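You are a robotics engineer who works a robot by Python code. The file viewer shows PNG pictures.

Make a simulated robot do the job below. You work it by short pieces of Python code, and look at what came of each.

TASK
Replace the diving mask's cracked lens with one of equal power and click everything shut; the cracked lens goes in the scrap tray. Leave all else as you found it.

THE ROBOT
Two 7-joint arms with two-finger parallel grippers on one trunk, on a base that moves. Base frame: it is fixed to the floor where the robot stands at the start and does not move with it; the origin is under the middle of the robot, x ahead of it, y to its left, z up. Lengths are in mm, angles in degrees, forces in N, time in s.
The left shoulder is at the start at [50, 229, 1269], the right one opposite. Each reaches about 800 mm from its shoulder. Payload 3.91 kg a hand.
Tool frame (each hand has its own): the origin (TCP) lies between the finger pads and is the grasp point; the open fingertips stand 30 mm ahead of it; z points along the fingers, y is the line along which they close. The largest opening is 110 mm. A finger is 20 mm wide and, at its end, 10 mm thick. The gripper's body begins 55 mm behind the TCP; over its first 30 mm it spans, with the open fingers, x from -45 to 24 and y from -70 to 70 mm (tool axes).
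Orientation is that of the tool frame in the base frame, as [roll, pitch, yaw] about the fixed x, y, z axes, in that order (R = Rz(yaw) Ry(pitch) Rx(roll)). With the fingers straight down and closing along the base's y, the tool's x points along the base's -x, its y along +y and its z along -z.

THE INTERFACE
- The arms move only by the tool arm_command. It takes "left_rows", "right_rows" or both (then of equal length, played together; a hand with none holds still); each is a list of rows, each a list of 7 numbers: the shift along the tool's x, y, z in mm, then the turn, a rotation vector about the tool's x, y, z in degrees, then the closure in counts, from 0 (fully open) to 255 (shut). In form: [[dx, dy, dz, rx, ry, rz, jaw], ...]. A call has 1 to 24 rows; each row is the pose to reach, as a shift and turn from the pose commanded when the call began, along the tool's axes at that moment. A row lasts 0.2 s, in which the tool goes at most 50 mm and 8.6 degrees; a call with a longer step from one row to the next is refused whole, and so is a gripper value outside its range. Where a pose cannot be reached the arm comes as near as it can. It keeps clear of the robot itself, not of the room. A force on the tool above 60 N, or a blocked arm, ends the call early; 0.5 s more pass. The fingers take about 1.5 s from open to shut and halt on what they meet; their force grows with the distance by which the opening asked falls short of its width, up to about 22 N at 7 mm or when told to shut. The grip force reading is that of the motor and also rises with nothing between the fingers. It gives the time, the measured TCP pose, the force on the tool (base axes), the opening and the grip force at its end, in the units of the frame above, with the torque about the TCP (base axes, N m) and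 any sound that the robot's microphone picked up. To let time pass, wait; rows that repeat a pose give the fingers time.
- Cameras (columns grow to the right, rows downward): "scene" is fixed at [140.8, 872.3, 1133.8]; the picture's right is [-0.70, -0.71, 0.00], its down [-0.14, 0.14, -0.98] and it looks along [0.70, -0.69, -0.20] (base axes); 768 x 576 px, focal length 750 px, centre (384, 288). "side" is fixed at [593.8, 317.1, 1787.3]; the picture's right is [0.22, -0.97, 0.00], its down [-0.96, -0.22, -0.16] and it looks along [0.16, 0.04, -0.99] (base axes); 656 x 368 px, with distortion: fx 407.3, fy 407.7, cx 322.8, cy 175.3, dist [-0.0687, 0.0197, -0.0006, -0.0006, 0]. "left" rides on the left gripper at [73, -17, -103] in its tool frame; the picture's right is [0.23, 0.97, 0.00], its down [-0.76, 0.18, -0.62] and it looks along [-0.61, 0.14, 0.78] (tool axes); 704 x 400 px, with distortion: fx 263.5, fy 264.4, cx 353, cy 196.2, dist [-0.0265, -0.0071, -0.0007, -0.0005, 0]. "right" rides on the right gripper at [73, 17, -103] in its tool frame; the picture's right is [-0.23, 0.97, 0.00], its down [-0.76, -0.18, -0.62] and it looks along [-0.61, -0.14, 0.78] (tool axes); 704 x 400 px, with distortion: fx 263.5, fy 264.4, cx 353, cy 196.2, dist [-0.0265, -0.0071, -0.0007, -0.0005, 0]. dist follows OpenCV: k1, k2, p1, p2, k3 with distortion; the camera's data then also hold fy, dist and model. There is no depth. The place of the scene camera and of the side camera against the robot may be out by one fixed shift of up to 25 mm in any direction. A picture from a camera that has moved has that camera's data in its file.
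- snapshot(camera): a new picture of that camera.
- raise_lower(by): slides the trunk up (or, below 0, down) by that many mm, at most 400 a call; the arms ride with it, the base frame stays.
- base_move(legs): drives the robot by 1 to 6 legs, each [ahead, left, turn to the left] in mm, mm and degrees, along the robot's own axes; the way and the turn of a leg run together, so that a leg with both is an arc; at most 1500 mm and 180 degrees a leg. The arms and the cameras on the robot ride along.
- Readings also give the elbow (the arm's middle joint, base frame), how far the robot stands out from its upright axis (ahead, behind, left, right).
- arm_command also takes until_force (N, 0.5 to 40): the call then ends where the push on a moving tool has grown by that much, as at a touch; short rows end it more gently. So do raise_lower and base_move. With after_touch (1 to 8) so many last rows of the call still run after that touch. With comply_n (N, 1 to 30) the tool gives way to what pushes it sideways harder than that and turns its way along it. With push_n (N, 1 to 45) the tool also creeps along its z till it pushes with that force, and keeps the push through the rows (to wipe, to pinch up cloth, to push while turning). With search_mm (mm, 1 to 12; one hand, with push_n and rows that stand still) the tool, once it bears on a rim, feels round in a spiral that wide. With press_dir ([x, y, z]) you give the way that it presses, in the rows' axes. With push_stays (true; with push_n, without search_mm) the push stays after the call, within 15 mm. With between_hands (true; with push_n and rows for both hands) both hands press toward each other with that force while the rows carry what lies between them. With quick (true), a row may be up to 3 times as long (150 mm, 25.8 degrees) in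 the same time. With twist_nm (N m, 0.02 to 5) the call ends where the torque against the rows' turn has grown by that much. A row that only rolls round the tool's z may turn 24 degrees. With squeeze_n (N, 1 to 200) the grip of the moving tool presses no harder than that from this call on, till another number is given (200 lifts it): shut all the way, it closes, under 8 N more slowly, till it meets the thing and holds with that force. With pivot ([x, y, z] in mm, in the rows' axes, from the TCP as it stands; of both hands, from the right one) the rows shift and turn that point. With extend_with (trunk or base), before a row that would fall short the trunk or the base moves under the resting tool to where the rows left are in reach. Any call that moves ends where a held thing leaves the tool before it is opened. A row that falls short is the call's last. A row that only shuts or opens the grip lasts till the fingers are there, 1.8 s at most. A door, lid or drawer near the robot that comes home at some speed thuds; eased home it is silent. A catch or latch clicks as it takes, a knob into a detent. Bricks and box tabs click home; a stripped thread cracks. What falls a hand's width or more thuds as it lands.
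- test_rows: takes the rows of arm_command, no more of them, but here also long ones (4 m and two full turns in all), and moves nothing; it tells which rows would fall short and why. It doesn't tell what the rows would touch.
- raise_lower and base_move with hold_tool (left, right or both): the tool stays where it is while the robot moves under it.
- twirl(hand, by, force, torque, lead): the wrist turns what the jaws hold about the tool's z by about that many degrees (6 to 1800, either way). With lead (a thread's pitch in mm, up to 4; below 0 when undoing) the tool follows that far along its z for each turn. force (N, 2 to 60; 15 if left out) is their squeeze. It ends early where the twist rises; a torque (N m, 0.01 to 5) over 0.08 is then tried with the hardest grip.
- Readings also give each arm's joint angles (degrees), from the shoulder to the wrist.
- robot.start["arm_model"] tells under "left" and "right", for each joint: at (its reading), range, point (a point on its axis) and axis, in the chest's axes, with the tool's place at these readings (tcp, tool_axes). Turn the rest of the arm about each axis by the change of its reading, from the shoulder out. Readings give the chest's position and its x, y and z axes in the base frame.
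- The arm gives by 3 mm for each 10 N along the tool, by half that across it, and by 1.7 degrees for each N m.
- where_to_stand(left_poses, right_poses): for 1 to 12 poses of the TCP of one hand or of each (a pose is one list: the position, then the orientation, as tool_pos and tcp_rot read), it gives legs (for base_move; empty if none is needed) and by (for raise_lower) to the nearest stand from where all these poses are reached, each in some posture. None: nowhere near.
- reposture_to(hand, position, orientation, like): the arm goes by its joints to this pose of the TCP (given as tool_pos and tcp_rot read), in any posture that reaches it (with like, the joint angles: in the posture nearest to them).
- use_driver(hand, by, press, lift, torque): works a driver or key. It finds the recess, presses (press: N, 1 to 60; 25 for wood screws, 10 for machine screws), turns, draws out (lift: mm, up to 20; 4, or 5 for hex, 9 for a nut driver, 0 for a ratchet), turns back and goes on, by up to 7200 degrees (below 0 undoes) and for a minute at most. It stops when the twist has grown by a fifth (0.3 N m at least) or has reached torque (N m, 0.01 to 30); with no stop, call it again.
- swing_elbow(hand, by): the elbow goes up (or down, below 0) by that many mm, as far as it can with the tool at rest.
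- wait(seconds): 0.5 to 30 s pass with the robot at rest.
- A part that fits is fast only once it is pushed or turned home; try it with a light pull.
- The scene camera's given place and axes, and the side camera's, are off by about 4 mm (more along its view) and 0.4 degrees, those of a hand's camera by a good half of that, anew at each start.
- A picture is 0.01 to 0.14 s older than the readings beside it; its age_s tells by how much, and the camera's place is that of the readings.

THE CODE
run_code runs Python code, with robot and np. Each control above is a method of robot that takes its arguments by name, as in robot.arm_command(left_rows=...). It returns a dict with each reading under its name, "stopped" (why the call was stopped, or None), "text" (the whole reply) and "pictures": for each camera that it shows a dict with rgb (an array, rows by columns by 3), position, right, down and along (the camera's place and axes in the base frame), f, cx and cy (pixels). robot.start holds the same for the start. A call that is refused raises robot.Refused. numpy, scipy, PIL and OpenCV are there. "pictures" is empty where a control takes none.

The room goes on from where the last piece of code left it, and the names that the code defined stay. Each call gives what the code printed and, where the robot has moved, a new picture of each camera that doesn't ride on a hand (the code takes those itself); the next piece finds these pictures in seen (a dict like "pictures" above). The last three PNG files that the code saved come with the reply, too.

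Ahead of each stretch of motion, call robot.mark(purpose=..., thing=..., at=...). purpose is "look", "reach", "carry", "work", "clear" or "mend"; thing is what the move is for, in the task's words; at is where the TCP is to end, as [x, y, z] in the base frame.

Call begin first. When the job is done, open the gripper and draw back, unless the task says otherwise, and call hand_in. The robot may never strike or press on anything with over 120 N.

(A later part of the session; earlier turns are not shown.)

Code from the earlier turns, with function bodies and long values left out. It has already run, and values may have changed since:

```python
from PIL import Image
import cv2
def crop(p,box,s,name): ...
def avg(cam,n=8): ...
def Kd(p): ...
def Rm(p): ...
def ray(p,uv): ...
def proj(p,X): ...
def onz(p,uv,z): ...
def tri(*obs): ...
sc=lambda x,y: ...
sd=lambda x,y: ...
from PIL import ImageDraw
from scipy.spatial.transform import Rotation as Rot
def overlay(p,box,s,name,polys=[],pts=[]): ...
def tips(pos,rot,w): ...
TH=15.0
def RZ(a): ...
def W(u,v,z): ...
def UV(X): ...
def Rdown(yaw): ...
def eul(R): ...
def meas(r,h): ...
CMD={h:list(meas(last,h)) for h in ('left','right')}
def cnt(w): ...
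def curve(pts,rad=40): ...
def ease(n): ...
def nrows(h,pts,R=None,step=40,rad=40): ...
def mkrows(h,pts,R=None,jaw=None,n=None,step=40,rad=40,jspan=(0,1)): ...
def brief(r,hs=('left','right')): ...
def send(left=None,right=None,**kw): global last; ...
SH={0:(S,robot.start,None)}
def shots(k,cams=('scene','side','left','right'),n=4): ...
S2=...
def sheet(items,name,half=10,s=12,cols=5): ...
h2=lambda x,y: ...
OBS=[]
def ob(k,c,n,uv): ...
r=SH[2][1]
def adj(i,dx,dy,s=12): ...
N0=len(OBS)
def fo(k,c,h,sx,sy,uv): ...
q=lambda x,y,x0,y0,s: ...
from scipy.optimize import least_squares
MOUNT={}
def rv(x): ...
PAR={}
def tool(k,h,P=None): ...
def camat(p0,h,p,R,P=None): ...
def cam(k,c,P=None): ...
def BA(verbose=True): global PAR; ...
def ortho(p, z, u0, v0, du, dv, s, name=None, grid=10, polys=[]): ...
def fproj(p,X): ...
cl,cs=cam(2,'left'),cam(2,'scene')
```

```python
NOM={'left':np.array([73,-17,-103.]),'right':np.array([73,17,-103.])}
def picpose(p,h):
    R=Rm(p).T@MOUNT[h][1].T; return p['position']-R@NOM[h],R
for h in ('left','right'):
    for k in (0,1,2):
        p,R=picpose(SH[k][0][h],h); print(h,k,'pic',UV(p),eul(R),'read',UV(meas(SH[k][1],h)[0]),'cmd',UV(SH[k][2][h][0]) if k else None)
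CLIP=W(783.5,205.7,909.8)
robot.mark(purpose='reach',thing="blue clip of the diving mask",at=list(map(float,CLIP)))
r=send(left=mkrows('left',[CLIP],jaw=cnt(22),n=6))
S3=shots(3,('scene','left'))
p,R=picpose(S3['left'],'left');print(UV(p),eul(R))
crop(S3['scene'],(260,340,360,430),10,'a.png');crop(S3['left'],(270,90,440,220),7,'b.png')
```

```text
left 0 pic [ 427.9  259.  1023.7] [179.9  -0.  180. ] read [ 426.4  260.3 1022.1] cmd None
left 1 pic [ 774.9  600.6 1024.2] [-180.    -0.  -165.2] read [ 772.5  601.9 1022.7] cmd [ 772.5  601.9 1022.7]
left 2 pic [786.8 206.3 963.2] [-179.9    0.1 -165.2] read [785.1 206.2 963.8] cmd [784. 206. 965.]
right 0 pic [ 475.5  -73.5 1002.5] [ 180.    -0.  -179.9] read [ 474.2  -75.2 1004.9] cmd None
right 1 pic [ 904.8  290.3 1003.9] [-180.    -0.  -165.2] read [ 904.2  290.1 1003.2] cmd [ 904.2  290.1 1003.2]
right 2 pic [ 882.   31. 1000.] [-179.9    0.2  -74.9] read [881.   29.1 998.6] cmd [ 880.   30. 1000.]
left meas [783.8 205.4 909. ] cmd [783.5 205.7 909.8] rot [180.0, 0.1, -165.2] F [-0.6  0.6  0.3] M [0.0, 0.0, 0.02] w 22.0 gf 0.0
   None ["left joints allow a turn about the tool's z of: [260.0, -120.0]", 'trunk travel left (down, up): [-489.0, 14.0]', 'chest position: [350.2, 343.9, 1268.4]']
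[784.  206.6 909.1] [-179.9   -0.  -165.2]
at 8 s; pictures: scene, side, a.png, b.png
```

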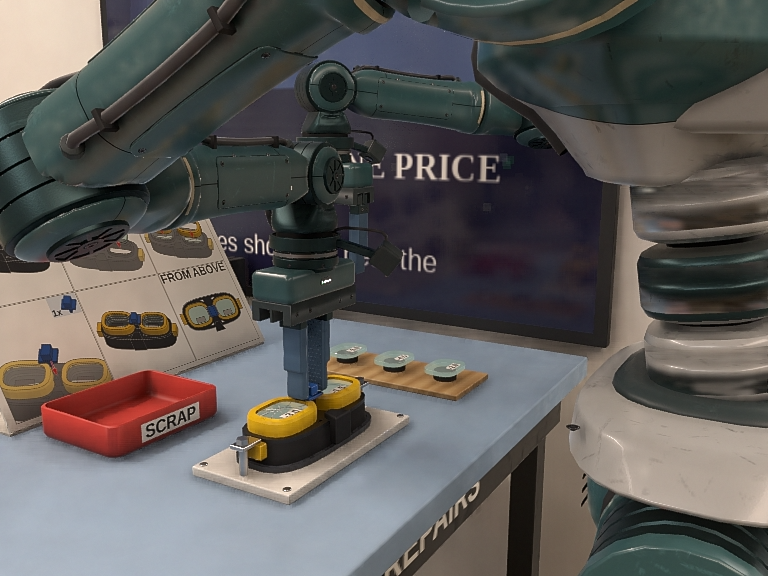

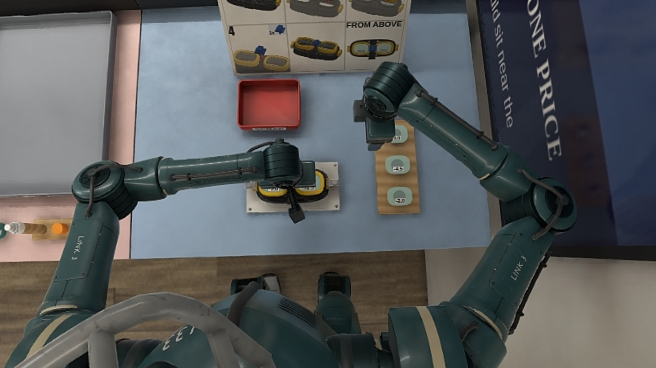

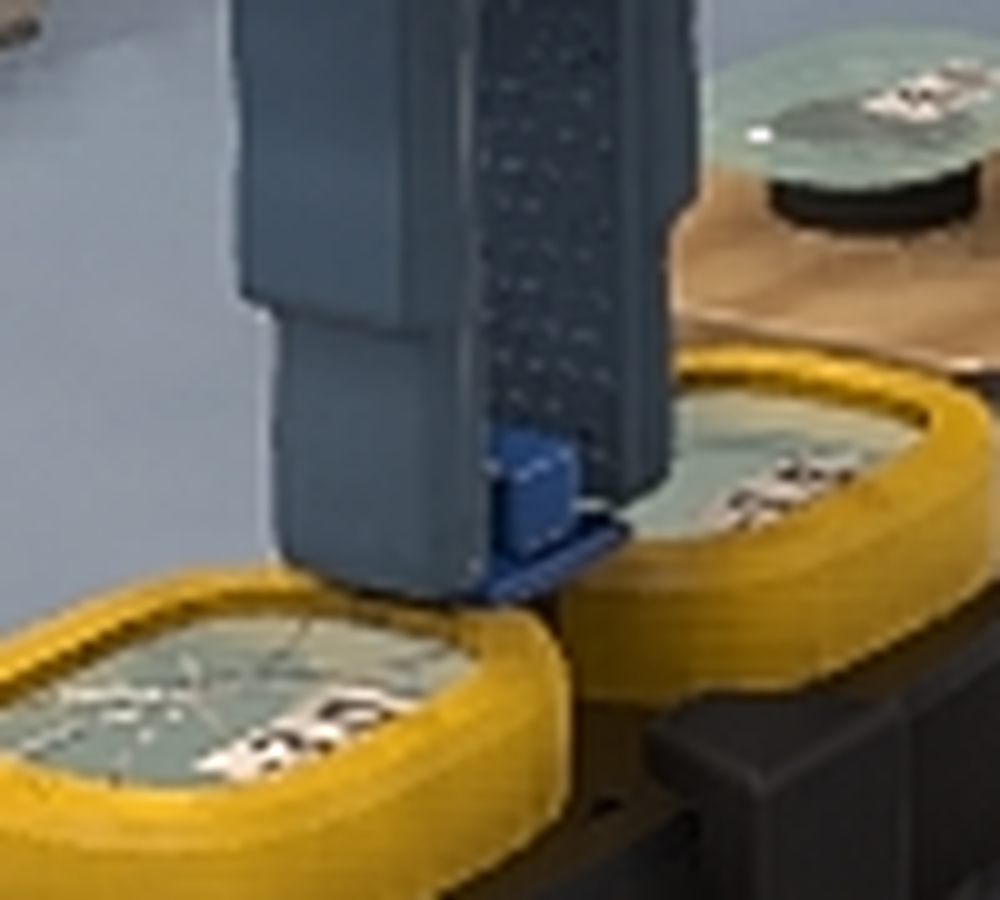

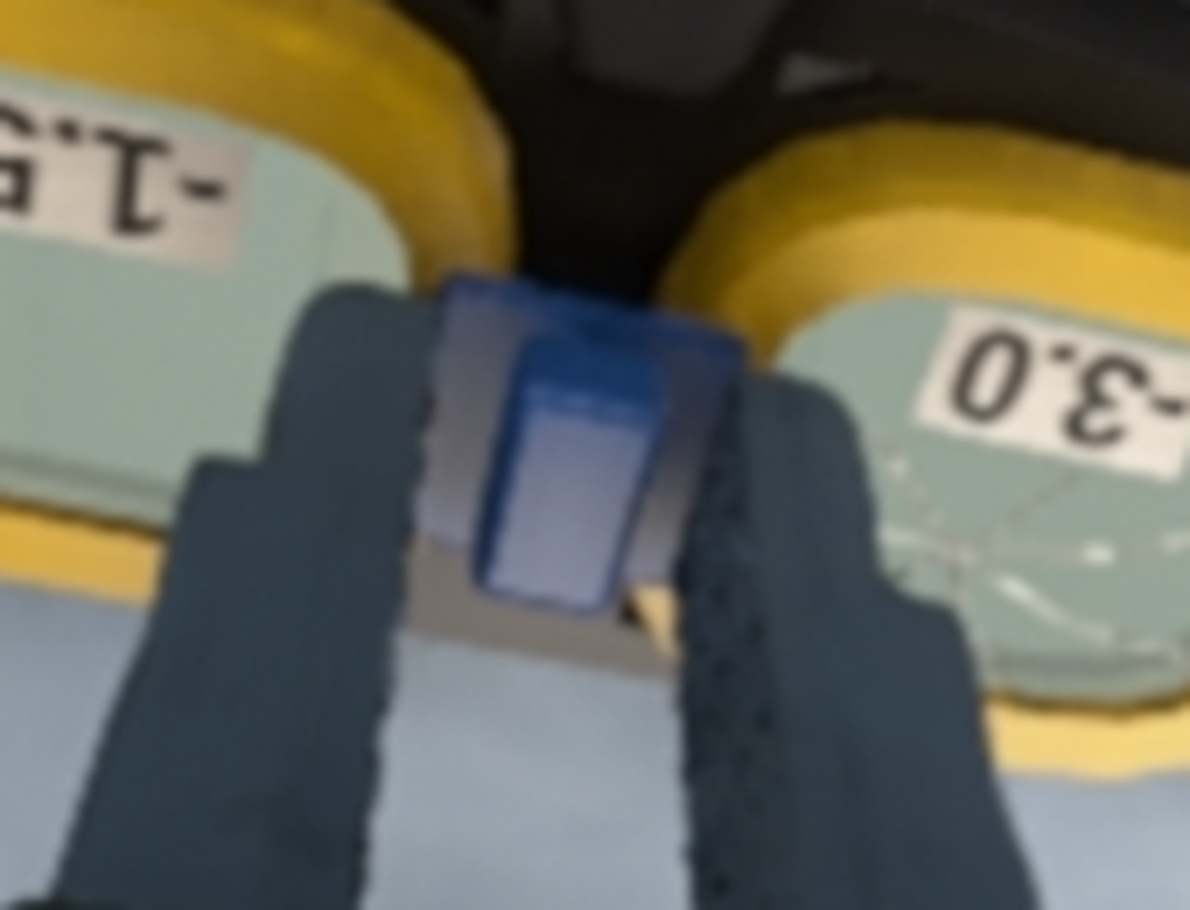

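```python
def grip(h,j,n=1,**kw): return send(**{h:[[0,0,0,0,0,0,float(j)]]*n},**kw)
robot.mark(purpose='work',thing="blue clip of the diving mask",at=list(map(float,CLIP+[0,0,25])))
r=grip('left',255)
S4=shots(4,('scene','left'))
if 8<r['left_grip_width']<14:
    r=send(left=[[0,0,-z,0,0,0,255] for z in (1.5,3.5,6,9,12,16,20,25)],until_force=32)
    print(r['text'])
    S5=shots(5,('scene','left'))
    crop(S5['scene'],(260,340,360,430),10,'a.png');crop(S5['left'],(270,90,440,220),7,'b.png')
crop(S4['left'],(270,90,440,220),7,'c.png')
```

```text
left meas [784.8 205.5 909.2] cmd [783.5 205.7 909.8] rot [179.9, 0.1, -165.2] F [0.3 1.8 0.1] M [0.05, 0.01, -0.01] w 10.9 gf 22.0
   None ["left joints allow a turn about the tool's z of: [260.0, -120.0]", 'trunk travel left (down, up): [-489.0, 14.0]', 'chest position: [350.1, 344.1, 1268.4]']
left meas [784.7 205.4 934.5] cmd [783.5 205.7 934.8] rot [180.0, 0.1, -165.2] F [ 0.1 -0.9  0.1] M [-0.01, -0.03, 0.01] w 10.9 gf 21.9
   None ["left joints allow a turn about the tool's z of: [260.0, -100.0]", 'trunk travel left (down, up): [-489.0, 14.0]', 'chest position: [349.0, 344.3, 1267.9]', 'heard: pop']
clock: 10.8
left_tool_pos: [704.8, 401.5, 934.5]
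left_tcp_rot: [180.0, 0.1, -165.2]
left_wrist_force: [0.3, -0.9, 0.1]
left_moment: [-0.01, -0.03, 0.01]
left_grip_width: 10.9
left_gripper_force: 21.9
left_joint angles: [62.1, 10.2, -87.1, 98.4, 62.5, -91.7, 87.2]
left_elbow: [596.0, 683.5, 1127.3]
right_tool_pos: [843.5, 255.8, 998.6]
right_tcp_rot: [-179.9, 0.1, -75.0]
right_wrist_force: [0.3, -0.3, 0.5]
right_moment: [-0.02, -0.02, 0.02]
right_grip_width: 79.8
right_gripper_force: 0.1
right_joint angles: [61.9, 45.3, -67.5, 102.8, 71.5, -95.6, -37.6]
right_elbow: [706.2, -10.7, 1168.0]
left joints allow a turn about the tool's z of: [260.0, -100.0]
trunk travel left (down, up): [-489.0, 14.0]
robot x, y, heading: [352.3, 348.9, 14.7]
stands out: [510.0, 295.0, 312.0, 507.0]
chest position: [349.0, 344.3, 1267.9]
chest axes: [[0.967, 0.2547, 0.0], [-0.2547, 0.967, 0.0], [0.0, 0.0, 1.0]]
heard: pop
at 11 s; pictures: scene, side, a.png, b.png, c.png
```

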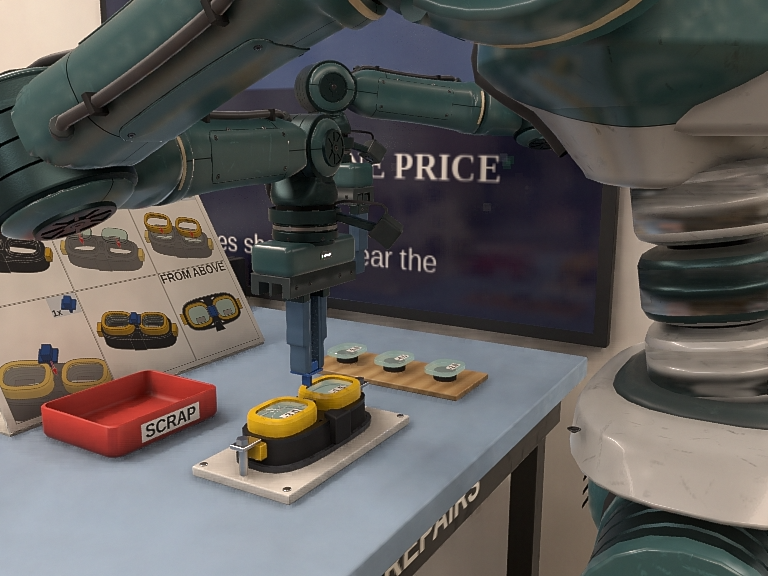

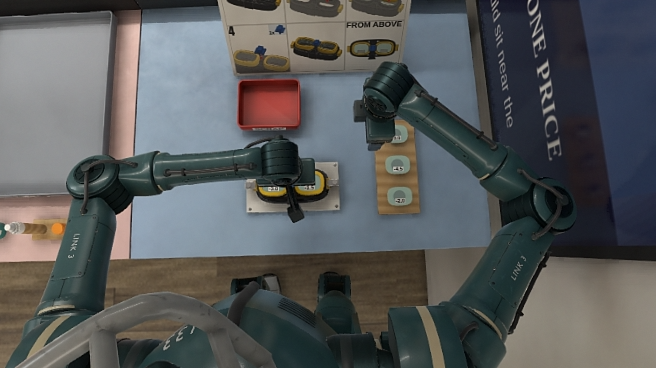

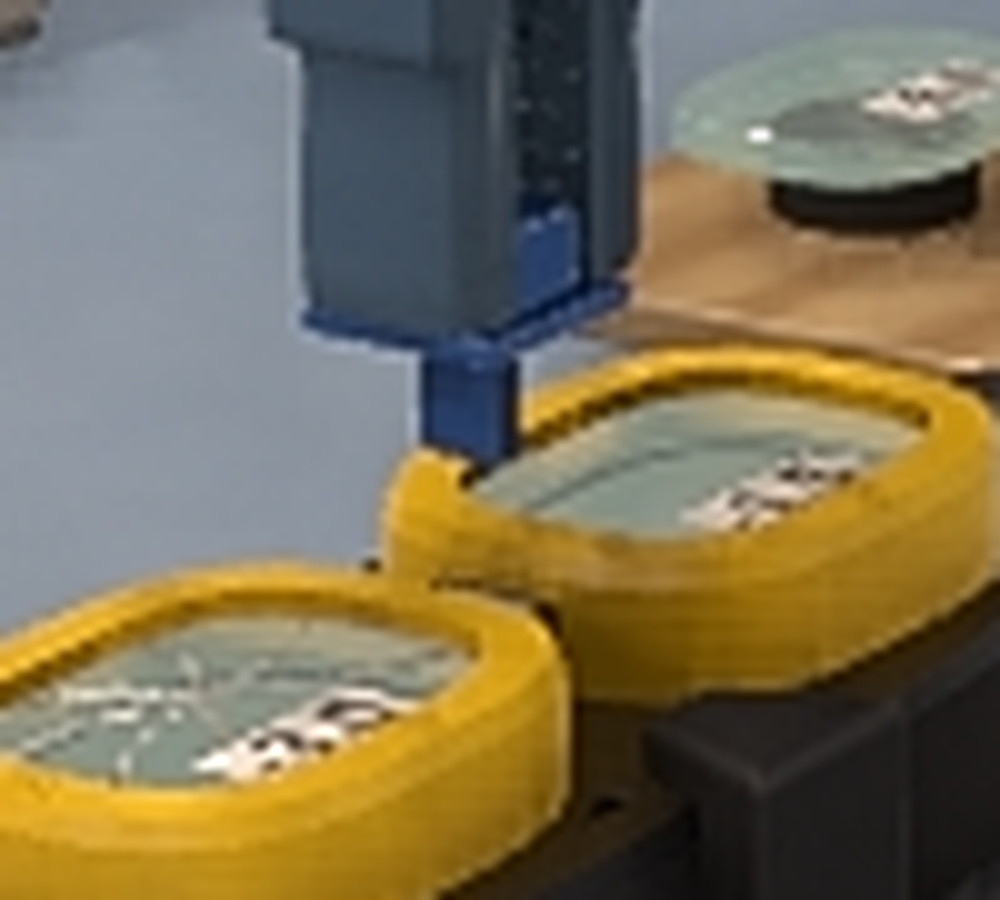

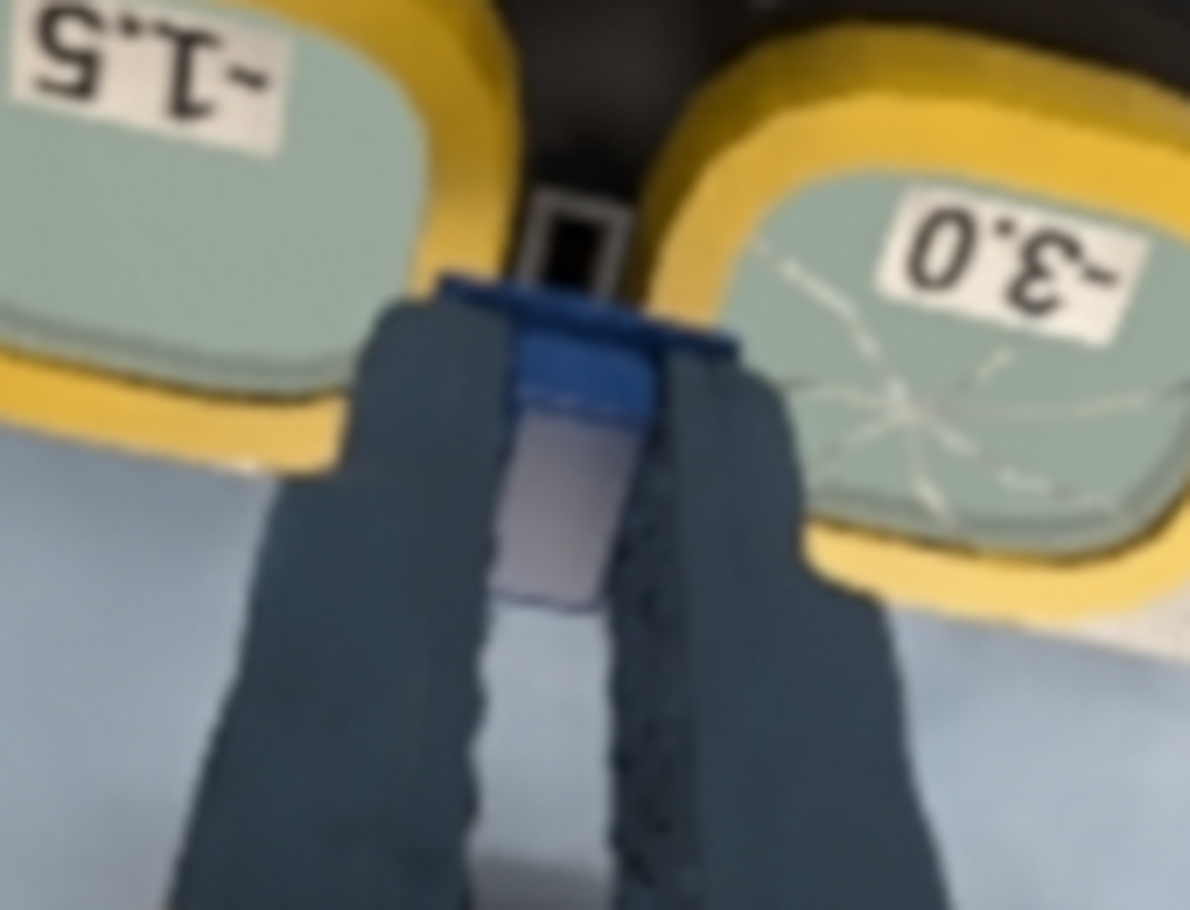

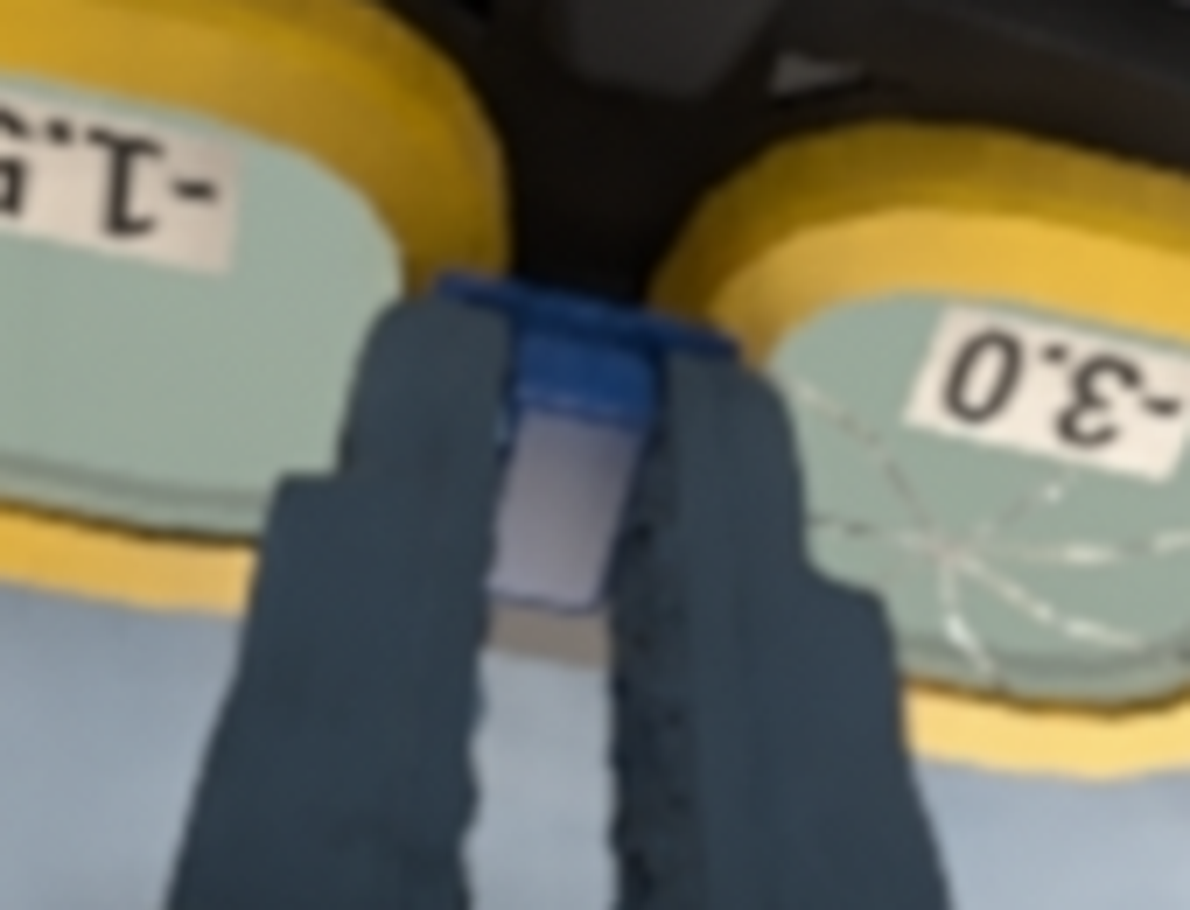

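```python
lpts=[W(784,215,965),W(790,450,975)]; rpts=[W(784,235,985),W(784,245,945)]
n=max(nrows('left',lpts),nrows('right',rpts))
lr=mkrows('left',lpts,n=n); rr=mkrows('right',rpts,jaw=cnt(66),n=n)
t=robot.test_rows(left_rows=lr,right_rows=rr)['text'];print(n,t)
for a,b in zip(lr,rr): print(UV(CMD['left'][0]+CMD['left'][1]@a[:3]),UV(CMD['right'][0]+CMD['right'][1]@b[:3]))
if 'every row' in t:
    robot.mark(purpose='reach',thing="yellow ring over the cracked lens",at=list(map(float,rpts[-1])))
    r=send(lr,rr)
    S6=shots(6)
    crop(S6['right'],(0,0,704,400),2,'a.png');crop(S6['left'],(0,0,704,400),2,'b.png')
    ortho(cam(6,'right'),874.5,785,226,50,80,8,'c.png')
    print(UV(picpose(S6['right'],'right')[0]))
```

```text
9 every row is in reach
[783.7 208.6 944.4] [875.8  39.  999.3]
[784.2 223.8 961.6] [865.5  60.9 997.7]
[785.2 261.8 967. ] [849.2  95.7 995.2]
[786.2 300.3 968.6] [832.9 130.5 992.6]
[787.2 338.8 970.3] [816.7 165.3 990.1]
[788.1 377.3 971.9] [800.4 200.  987.5]
[789.1 415.8 973.5] [785.9 233.2 976.4]
[789.7 440.  974.6] [784.  242.6 954.7]
[790. 450. 975.] [784. 245. 945.]
left meas [790.9 449.5 974.3] cmd [790. 450. 975.] rot [180.0, 0.1, -165.2] F [-0.3  0.4 -0.4] M [-0.01, -0.01, 0.01] w 10.9 gf 22.6
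right meas [784.8 244.7 945.6] cmd [784. 245. 945.] rot [-179.9, 0.1, -75.0] F [ 1.1  0.7 -0.1] M [0.0, -0.02, 0.02] w 66.1 gf 0.1
   None ["left joints allow a turn about the tool's z of: [240.0, -110.0]", "right joints allow a turn about the tool's z of: [190.0, -170.0]", 'trunk travel left (down, up): [-489.0, 14.0]', 'chest position: [350.5, 343.5, 1268.3]']
[784.5 244.3 945.5]
at 13 s; pictures: scene, side, a.png, b.png, c.png
```

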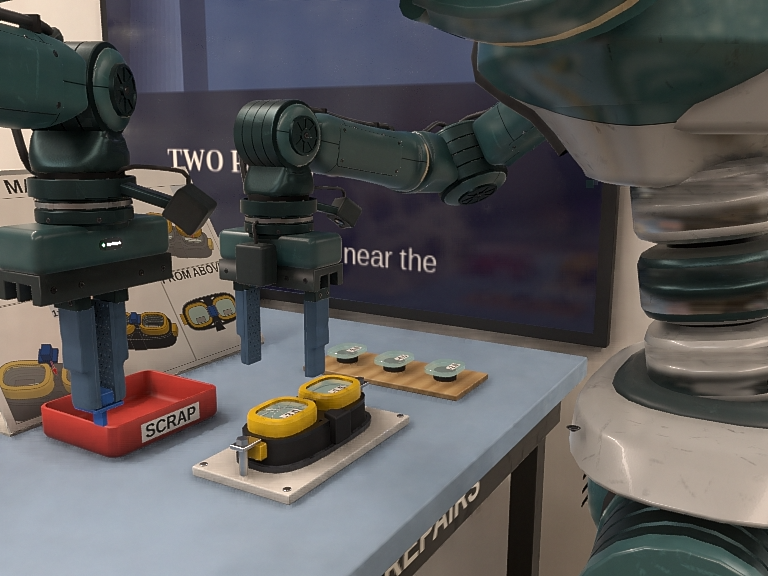

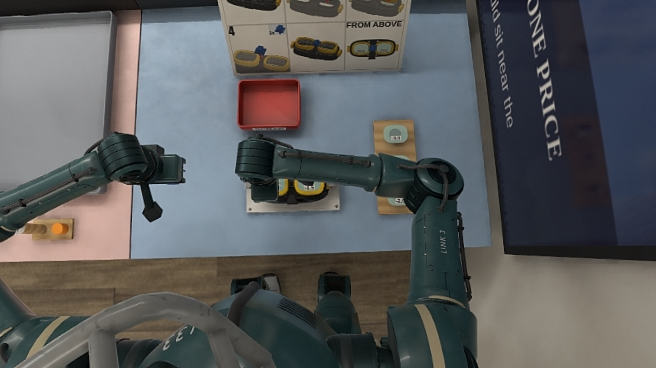

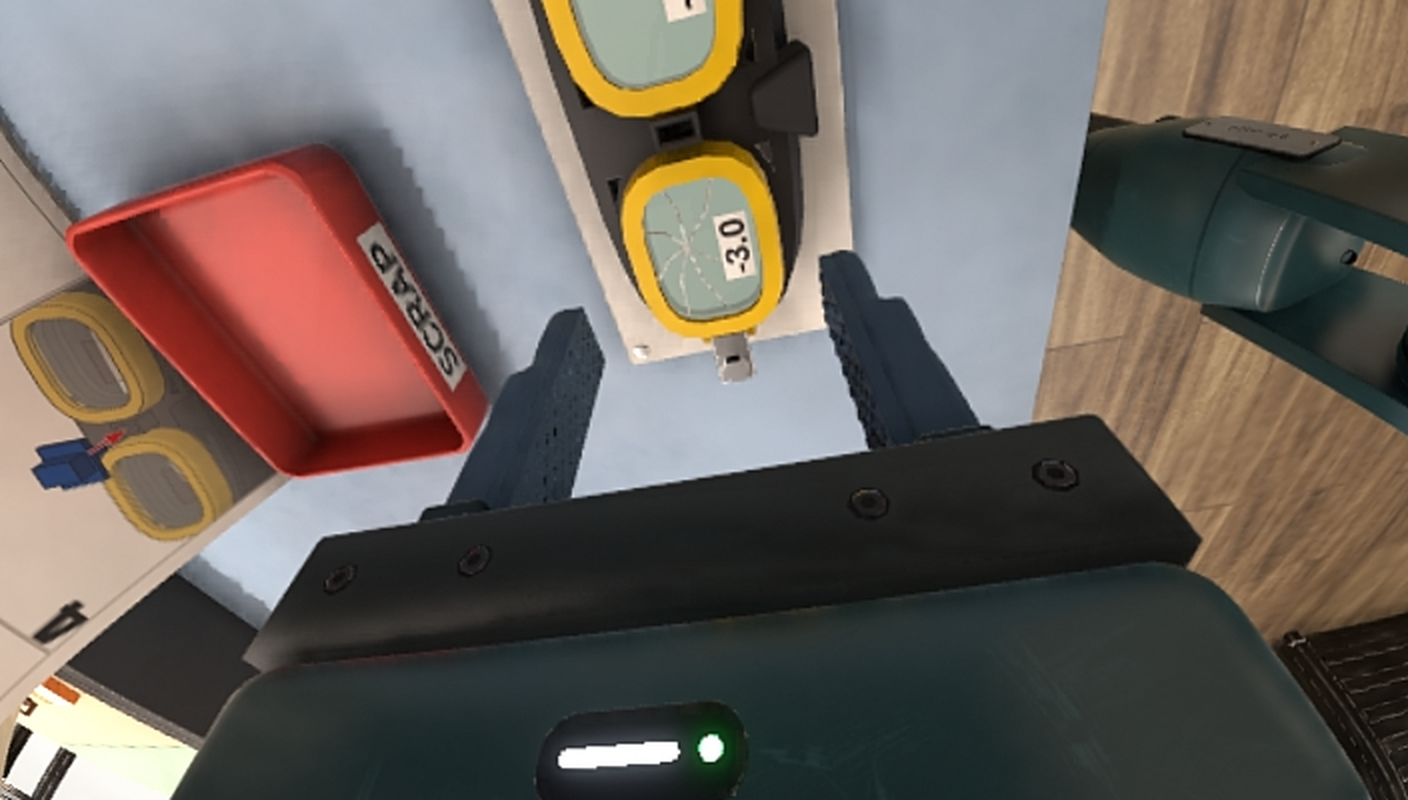

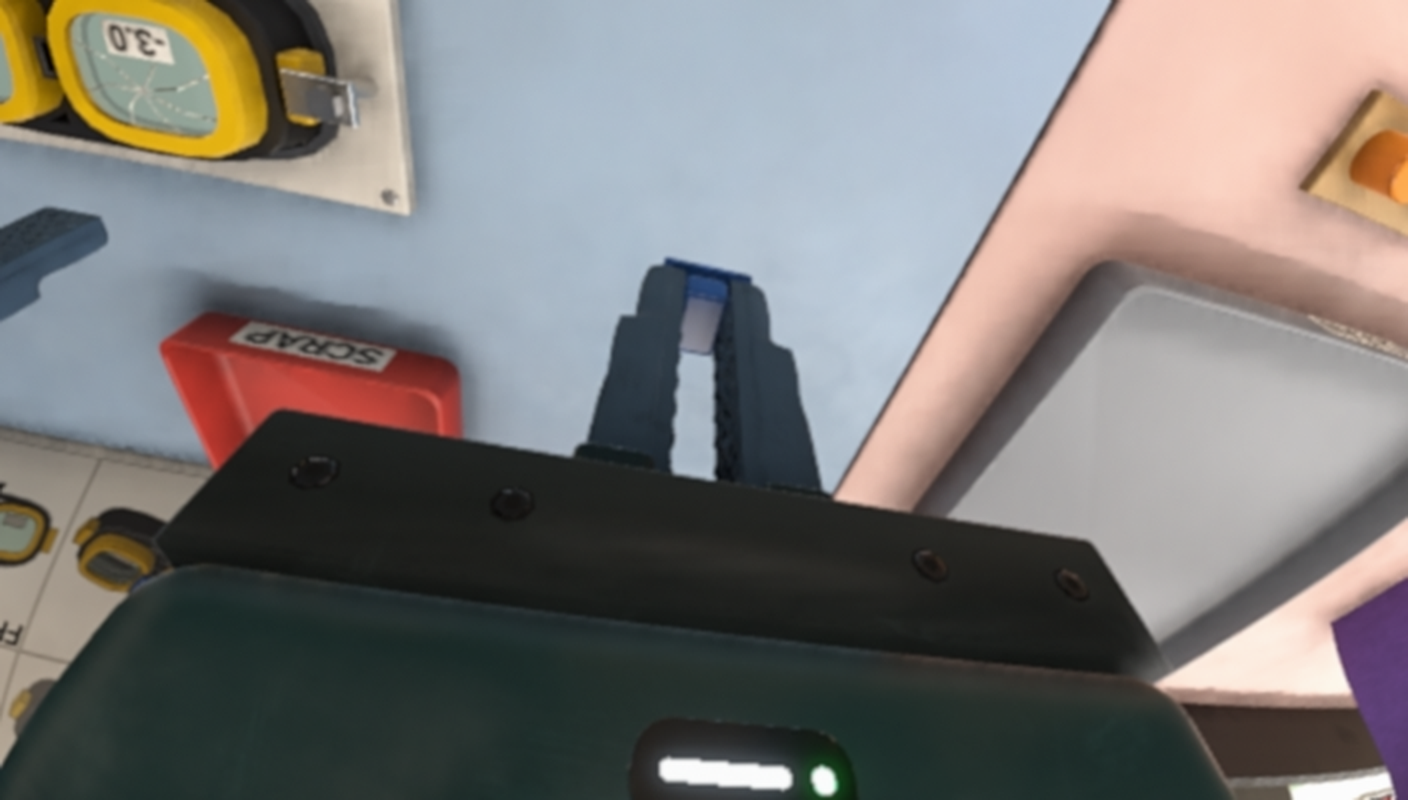

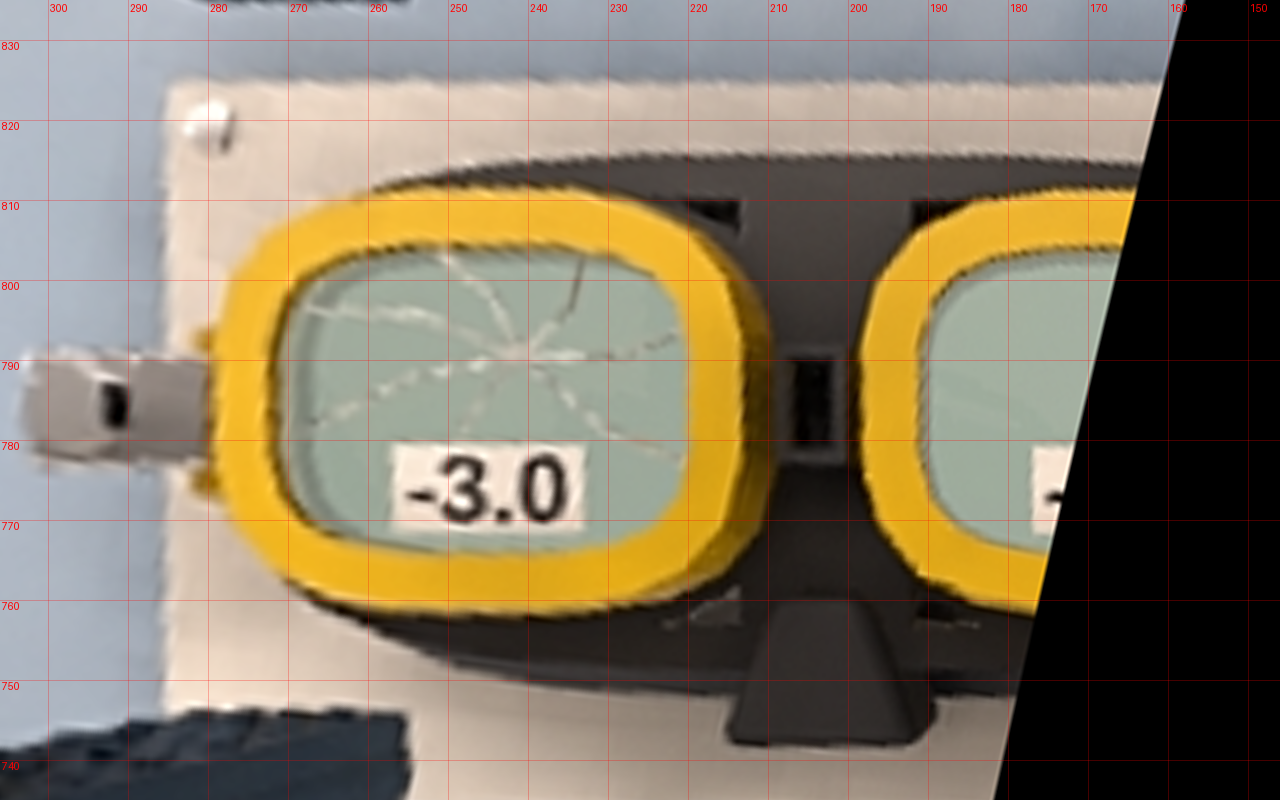

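```python
def sup(u,v,z,bu,av,n=3.0,yaw=0,N=64):
    t=np.linspace(0,2*np.pi,N,endpoint=False); c,s=np.cos(t),np.sin(t)
    r=(np.abs(c/bu)**n+np.abs(s/av)**n)**(-1/n)
    return (np.stack([r*c,r*s,0*t],1)@RZ(yaw).T+[u,v,z])@RZ(TH).T
ob(6,'right','sFL',h2(641,353)); ob(6,'right','crack',proj(cam(6,'right'),W(790.8,241,874.5))[0])
ob(6,'left','sFL',h2(391,198)); ob(6,'left','crack',h2(142,92))
ob(3,'left','crack',q(958,552,270,90,7)); ob(5,'left','crack',q(908,411,270,90,7))
c6=cam(6,'right')
for n,a,b,c in [('labFL',(779.3,257),(1107,347),(1050,348)),('labFR',(779.4,232.8),(872,293),(838,297))]:
    ob(6,'right',n,proj(c6,W(*a,874.5))[0]); ob(5,'left',n,q(*b,270,90,7)); ob(2,'left',n,q(*c,270,70,7))
BA()
cs=cam(6,'scene');p,R=tool(6,'right')
overlay(cs,(225,340,385,460),8,'a.png',[sup(784.3,246,874.5,27,33),sup(784.3,246,858,27,33)]+tips(p,eul(R),68))
overlay(cam(6,'left'),(0,0,220,130),6,'b.png',[sup(784.3,246,874.5,27,33),sup(784.3,246,858,27,33)]+tips(p,eul(R),68))
ortho(cam(6,'right'),851,975,250,80,100,6,'c.png');
```

```text
rms 0.3306961994302178 [(36, [1, 'left', ('f', 'left', -1, -1)], array([-0.1,  1.6]))]
scene [-0.87 -0.73 -0.11 -0.09  0.25 -0.2 ] [3.46 3.51 3.4  0.1  0.09 0.11]
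side [ 0.52 -0.2   0.7  -0.03 -0.07 -0.15] [3.53 3.56 3.99 0.25 0.25 0.16]
left [ 2.    2.94  2.45  0.18 -0.33 -0.14] [0.51 0.39 0.71 0.12 0.17 0.09]
right [ 2.79  0.51 -1.5  -0.03  0.07 -0.09] [0.53 0.36 0.71 0.11 0.16 0.1 ]
shift [ -4.96 -14.55   2.92] [3.55 3.66 3.53]
fing [-0.43  1.07 -0.04] [0.09 0.17 0.48]
sFL [832.03 307.87 829.53] [0.49 0.45 0.69]
sNL [732.74 307.78 829.52] [0.55 0.53 0.7 ]
sNR [732.73 103.51 829.51] [0.72 0.73 0.71]
bFL [938.25   4.71 826.42] [0.65 0.62 0.88]
bNL [709.43   5.54 826.43] [0.76 0.72 0.88]
bNR [709.65 -93.93 826.43] [1.16 1.36 0.9 ]
sFR [831.33 103.48 829.51] [0.51 0.56 0.71]
bFR [938.2  -94.3  826.39] [0.98 0.97 0.9 ]
('pose', 1, 'right') [ 0.43  0.39  0.26 -0.04 -0.01  0.01] [0.53 0.48 0.45 0.08 0.08 0.07]
('pose', 1, 'left') [ 0.13  0.05  0.05 -0.   -0.01  0.01] [0.54 0.54 0.56 0.07 0.08 0.08]
('pose', 2, 'right') [-0.05  0.5   0.47  0.03  0.01 -0.  ] [0.5  0.55 0.58 0.08 0.08 0.08]
('pose', 2, 'left') [ 0.2  -0.12 -0.23  0.02 -0.02 -0.03] [0.35 0.33 0.4  0.08 0.08 0.08]
crack [791.09 242.48 870.69] [0.38 0.37 0.72]
('pose', 0, 'left') [-0.05 -0.04 -0.05  0.03  0.    0.01] [0.56 0.59 0.54 0.08 0.08 0.08]
('pose', 6, 'right') [-0.29  0.07 -0.21 -0.02  0.02  0.01] [0.41 0.41 0.57 0.08 0.08 0.08]
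('pose', 6, 'left') [ 0.12 -0.1   0.16 -0.01 -0.01 -0.  ] [0.46 0.47 0.54 0.08 0.08 0.08]
('pose', 3, 'left') [ 0.24 -0.61 -0.17 -0.01 -0.   -0.  ] [0.43 0.47 0.55 0.08 0.08 0.08]
('pose', 5, 'left') [-0.85 -0.12 -0.26 -0.    0.01  0.01] [0.42 0.4  0.57 0.08 0.08 0.08]
labFL [779.15 258.15 872.42] [0.49 0.88 1.78]
labFR [779.36 234.17 871.62] [0.51 0.68 1.76]
at 13 s; pictures: a.png, b.png, c.png
```

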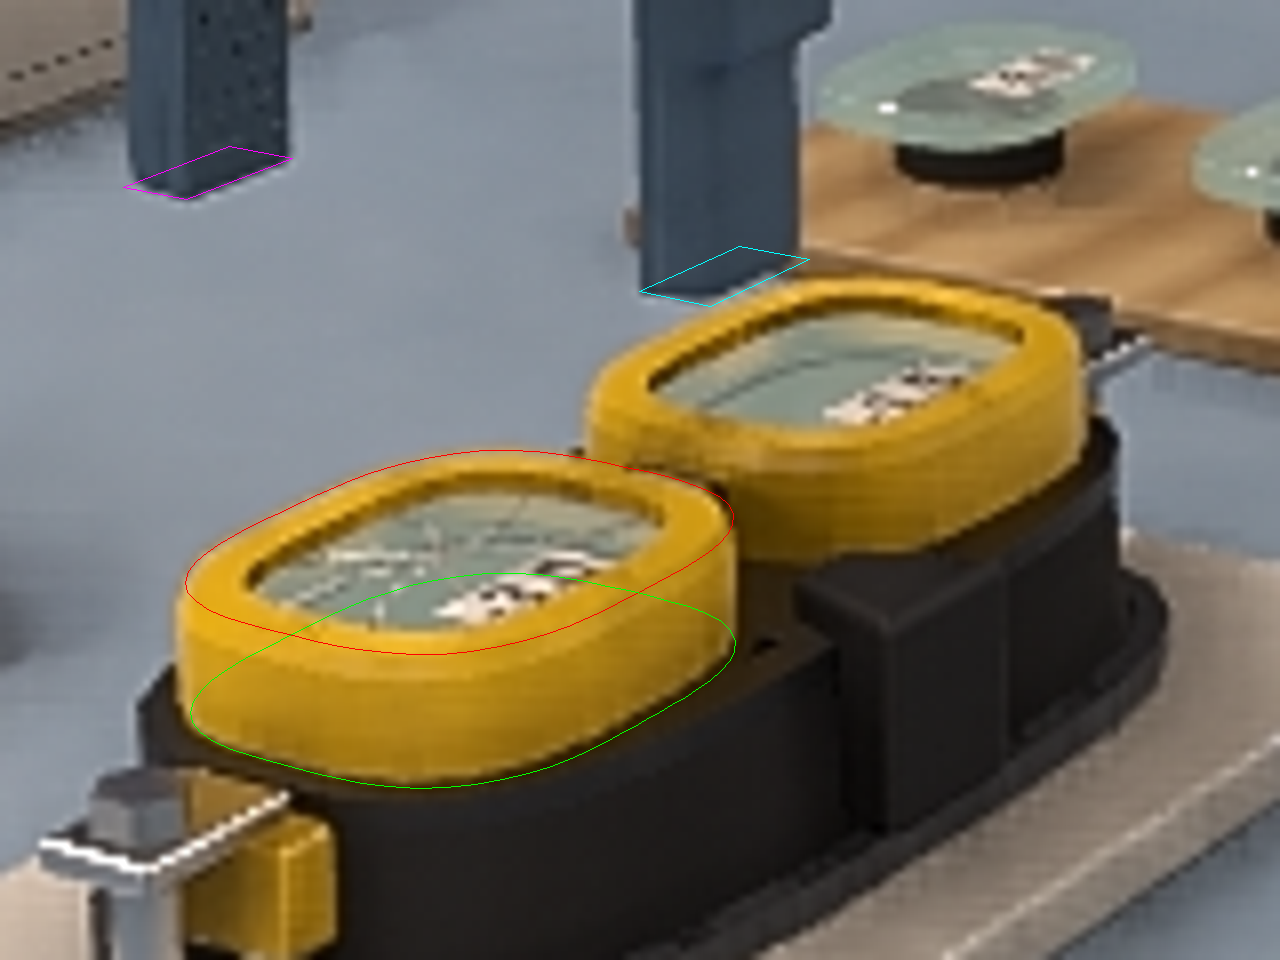

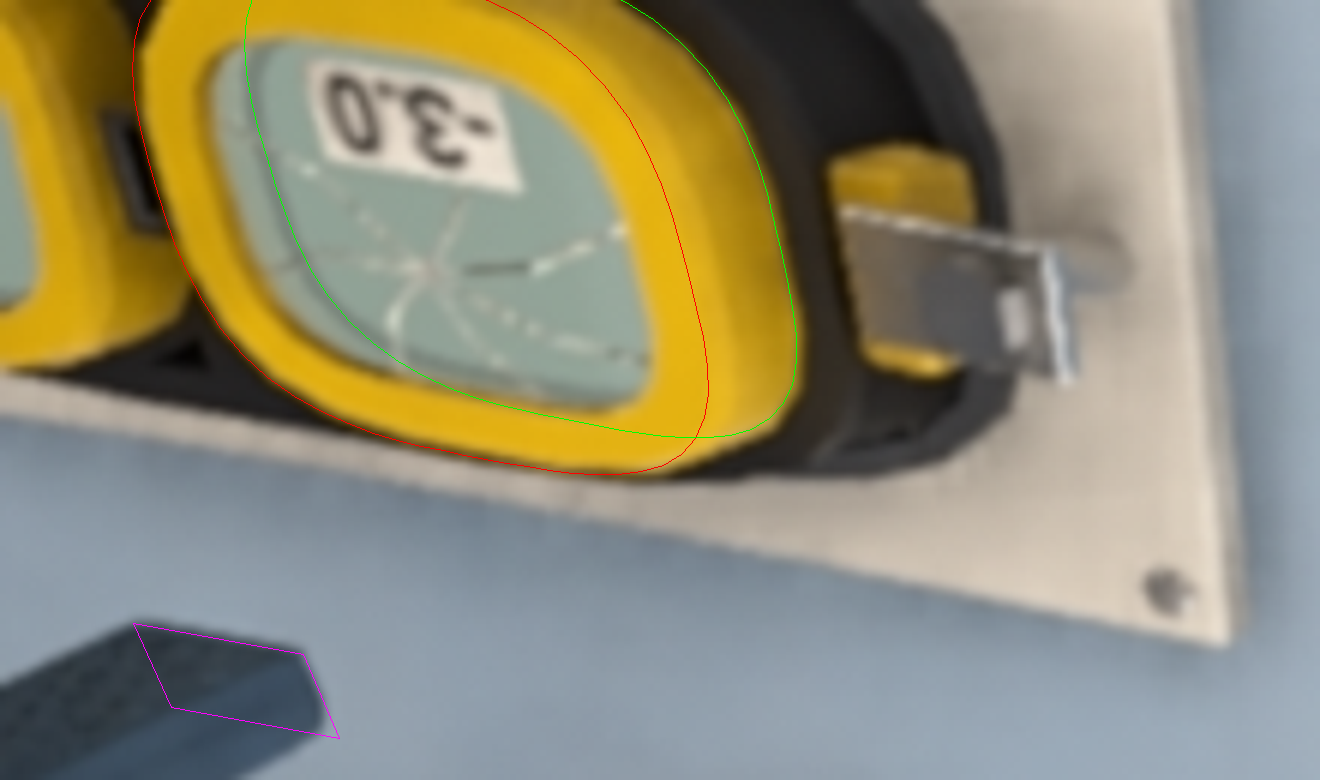

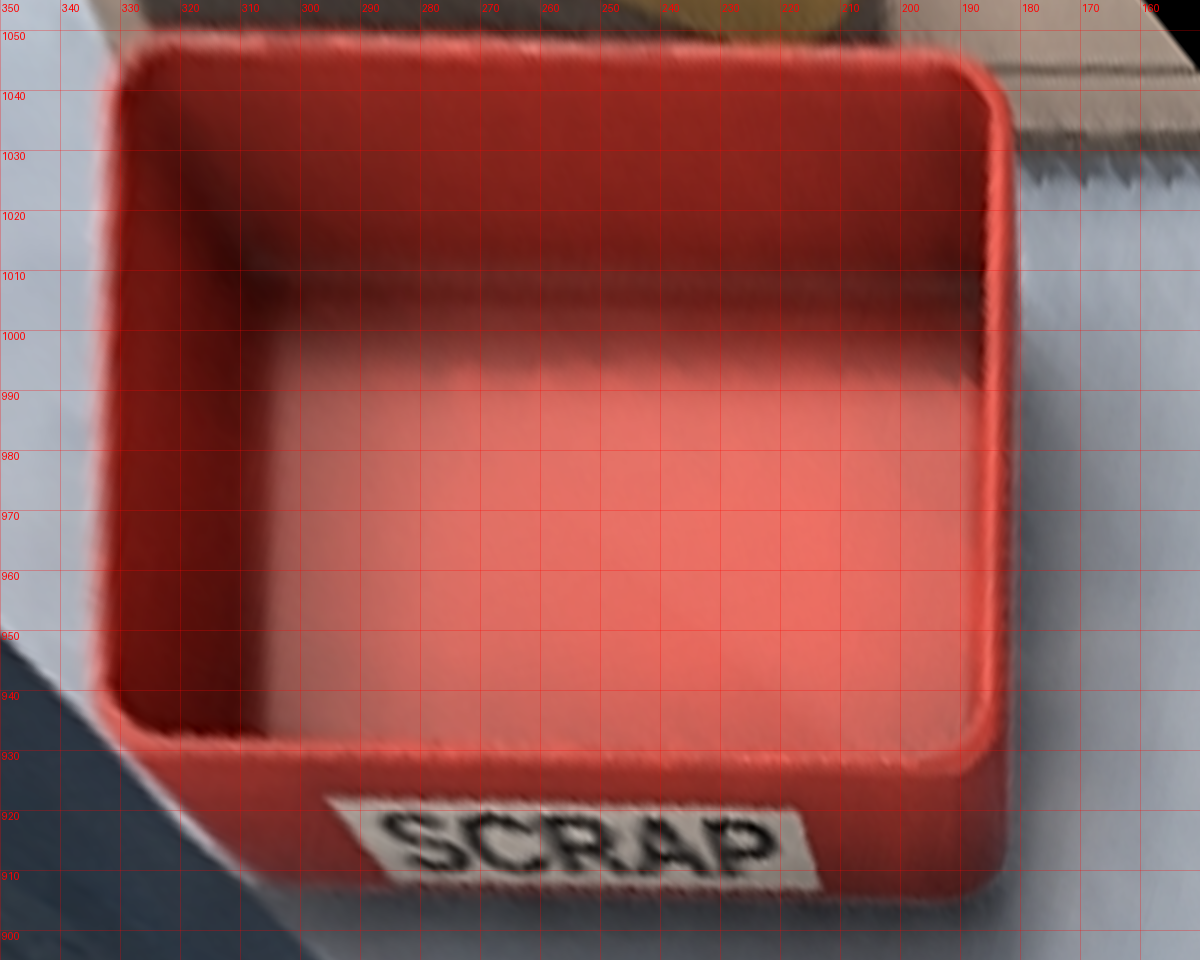

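```python
RING=W(784.0,246.8,891.2)
robot.mark(purpose='reach',thing="yellow ring over the cracked lens",at=list(map(float,RING)))
r=send(right=mkrows('right',[RING],n=5))
S7=shots(7,('scene','left','right'))
ok=r['stopped'] is None and np.linalg.norm(r['right_wrist_force'])<3
if ok:
    robot.mark(purpose='work',thing="yellow ring over the cracked lens",at=list(map(float,RING+[0,0,28])))
    r=grip('right',255)
    S8=shots(8,('scene','left','right'))
    if 49<r['right_grip_width']<57:
        r=send(right=[[0,0,-z,0,0,0,255] for z in (1.5,3.5,6,9,12,15,19,23,28)],until_force=32)
        S9=shots(9,('scene','left','right'))
        crop(S9['scene'],(225,340,385,460),8,'a.png');crop(S9['right'],(250,40,460,240),5,'b.png')
    crop(S8['right'],(250,40,460,240),5,'c.png')
```

```text
right meas [785.  246.3 889.8] cmd [784.  246.8 891.2] rot [180.0, 0.1, -75.0] F [ 0.2 -0.4  0.5] M [0.0, -0.04, 0.01] w 66.1 gf 0.0
   None ["right joints allow a turn about the tool's z of: [210.0, -170.0]", 'trunk travel left (down, up): [-489.0, 14.0]', 'chest position: [350.5, 343.5, 1268.3]']
right meas [784.6 246.5 889.9] cmd [784.  246.8 891.2] rot [180.0, 0.1, -75.0] F [ 0.5 -0.2  0.6] M [0.03, 0.01, 0.03] w 52.9 gf 22.5
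   None ["right joints allow a turn about the tool's z of: [210.0, -170.0]", 'trunk travel left (down, up): [-489.0, 14.0]', 'chest position: [350.4, 343.6, 1268.3]']
right meas [785.9 248.7 919.6] cmd [784.  246.8 919.2] rot [180.0, 0.1, -75.0] F [ 1.1 -0.3  0.4] M [0.01, -0.02, -0.01] w 53.1 gf 21.8
   None ["right joints allow a turn about the tool's z of: [200.0, -170.0]", 'trunk travel left (down, up): [-489.0, 14.0]', 'chest position: [350.4, 343.6, 1268.3]', 'heard: pop']
at 18 s; pictures: scene, side, a.png, b.png, c.png
```

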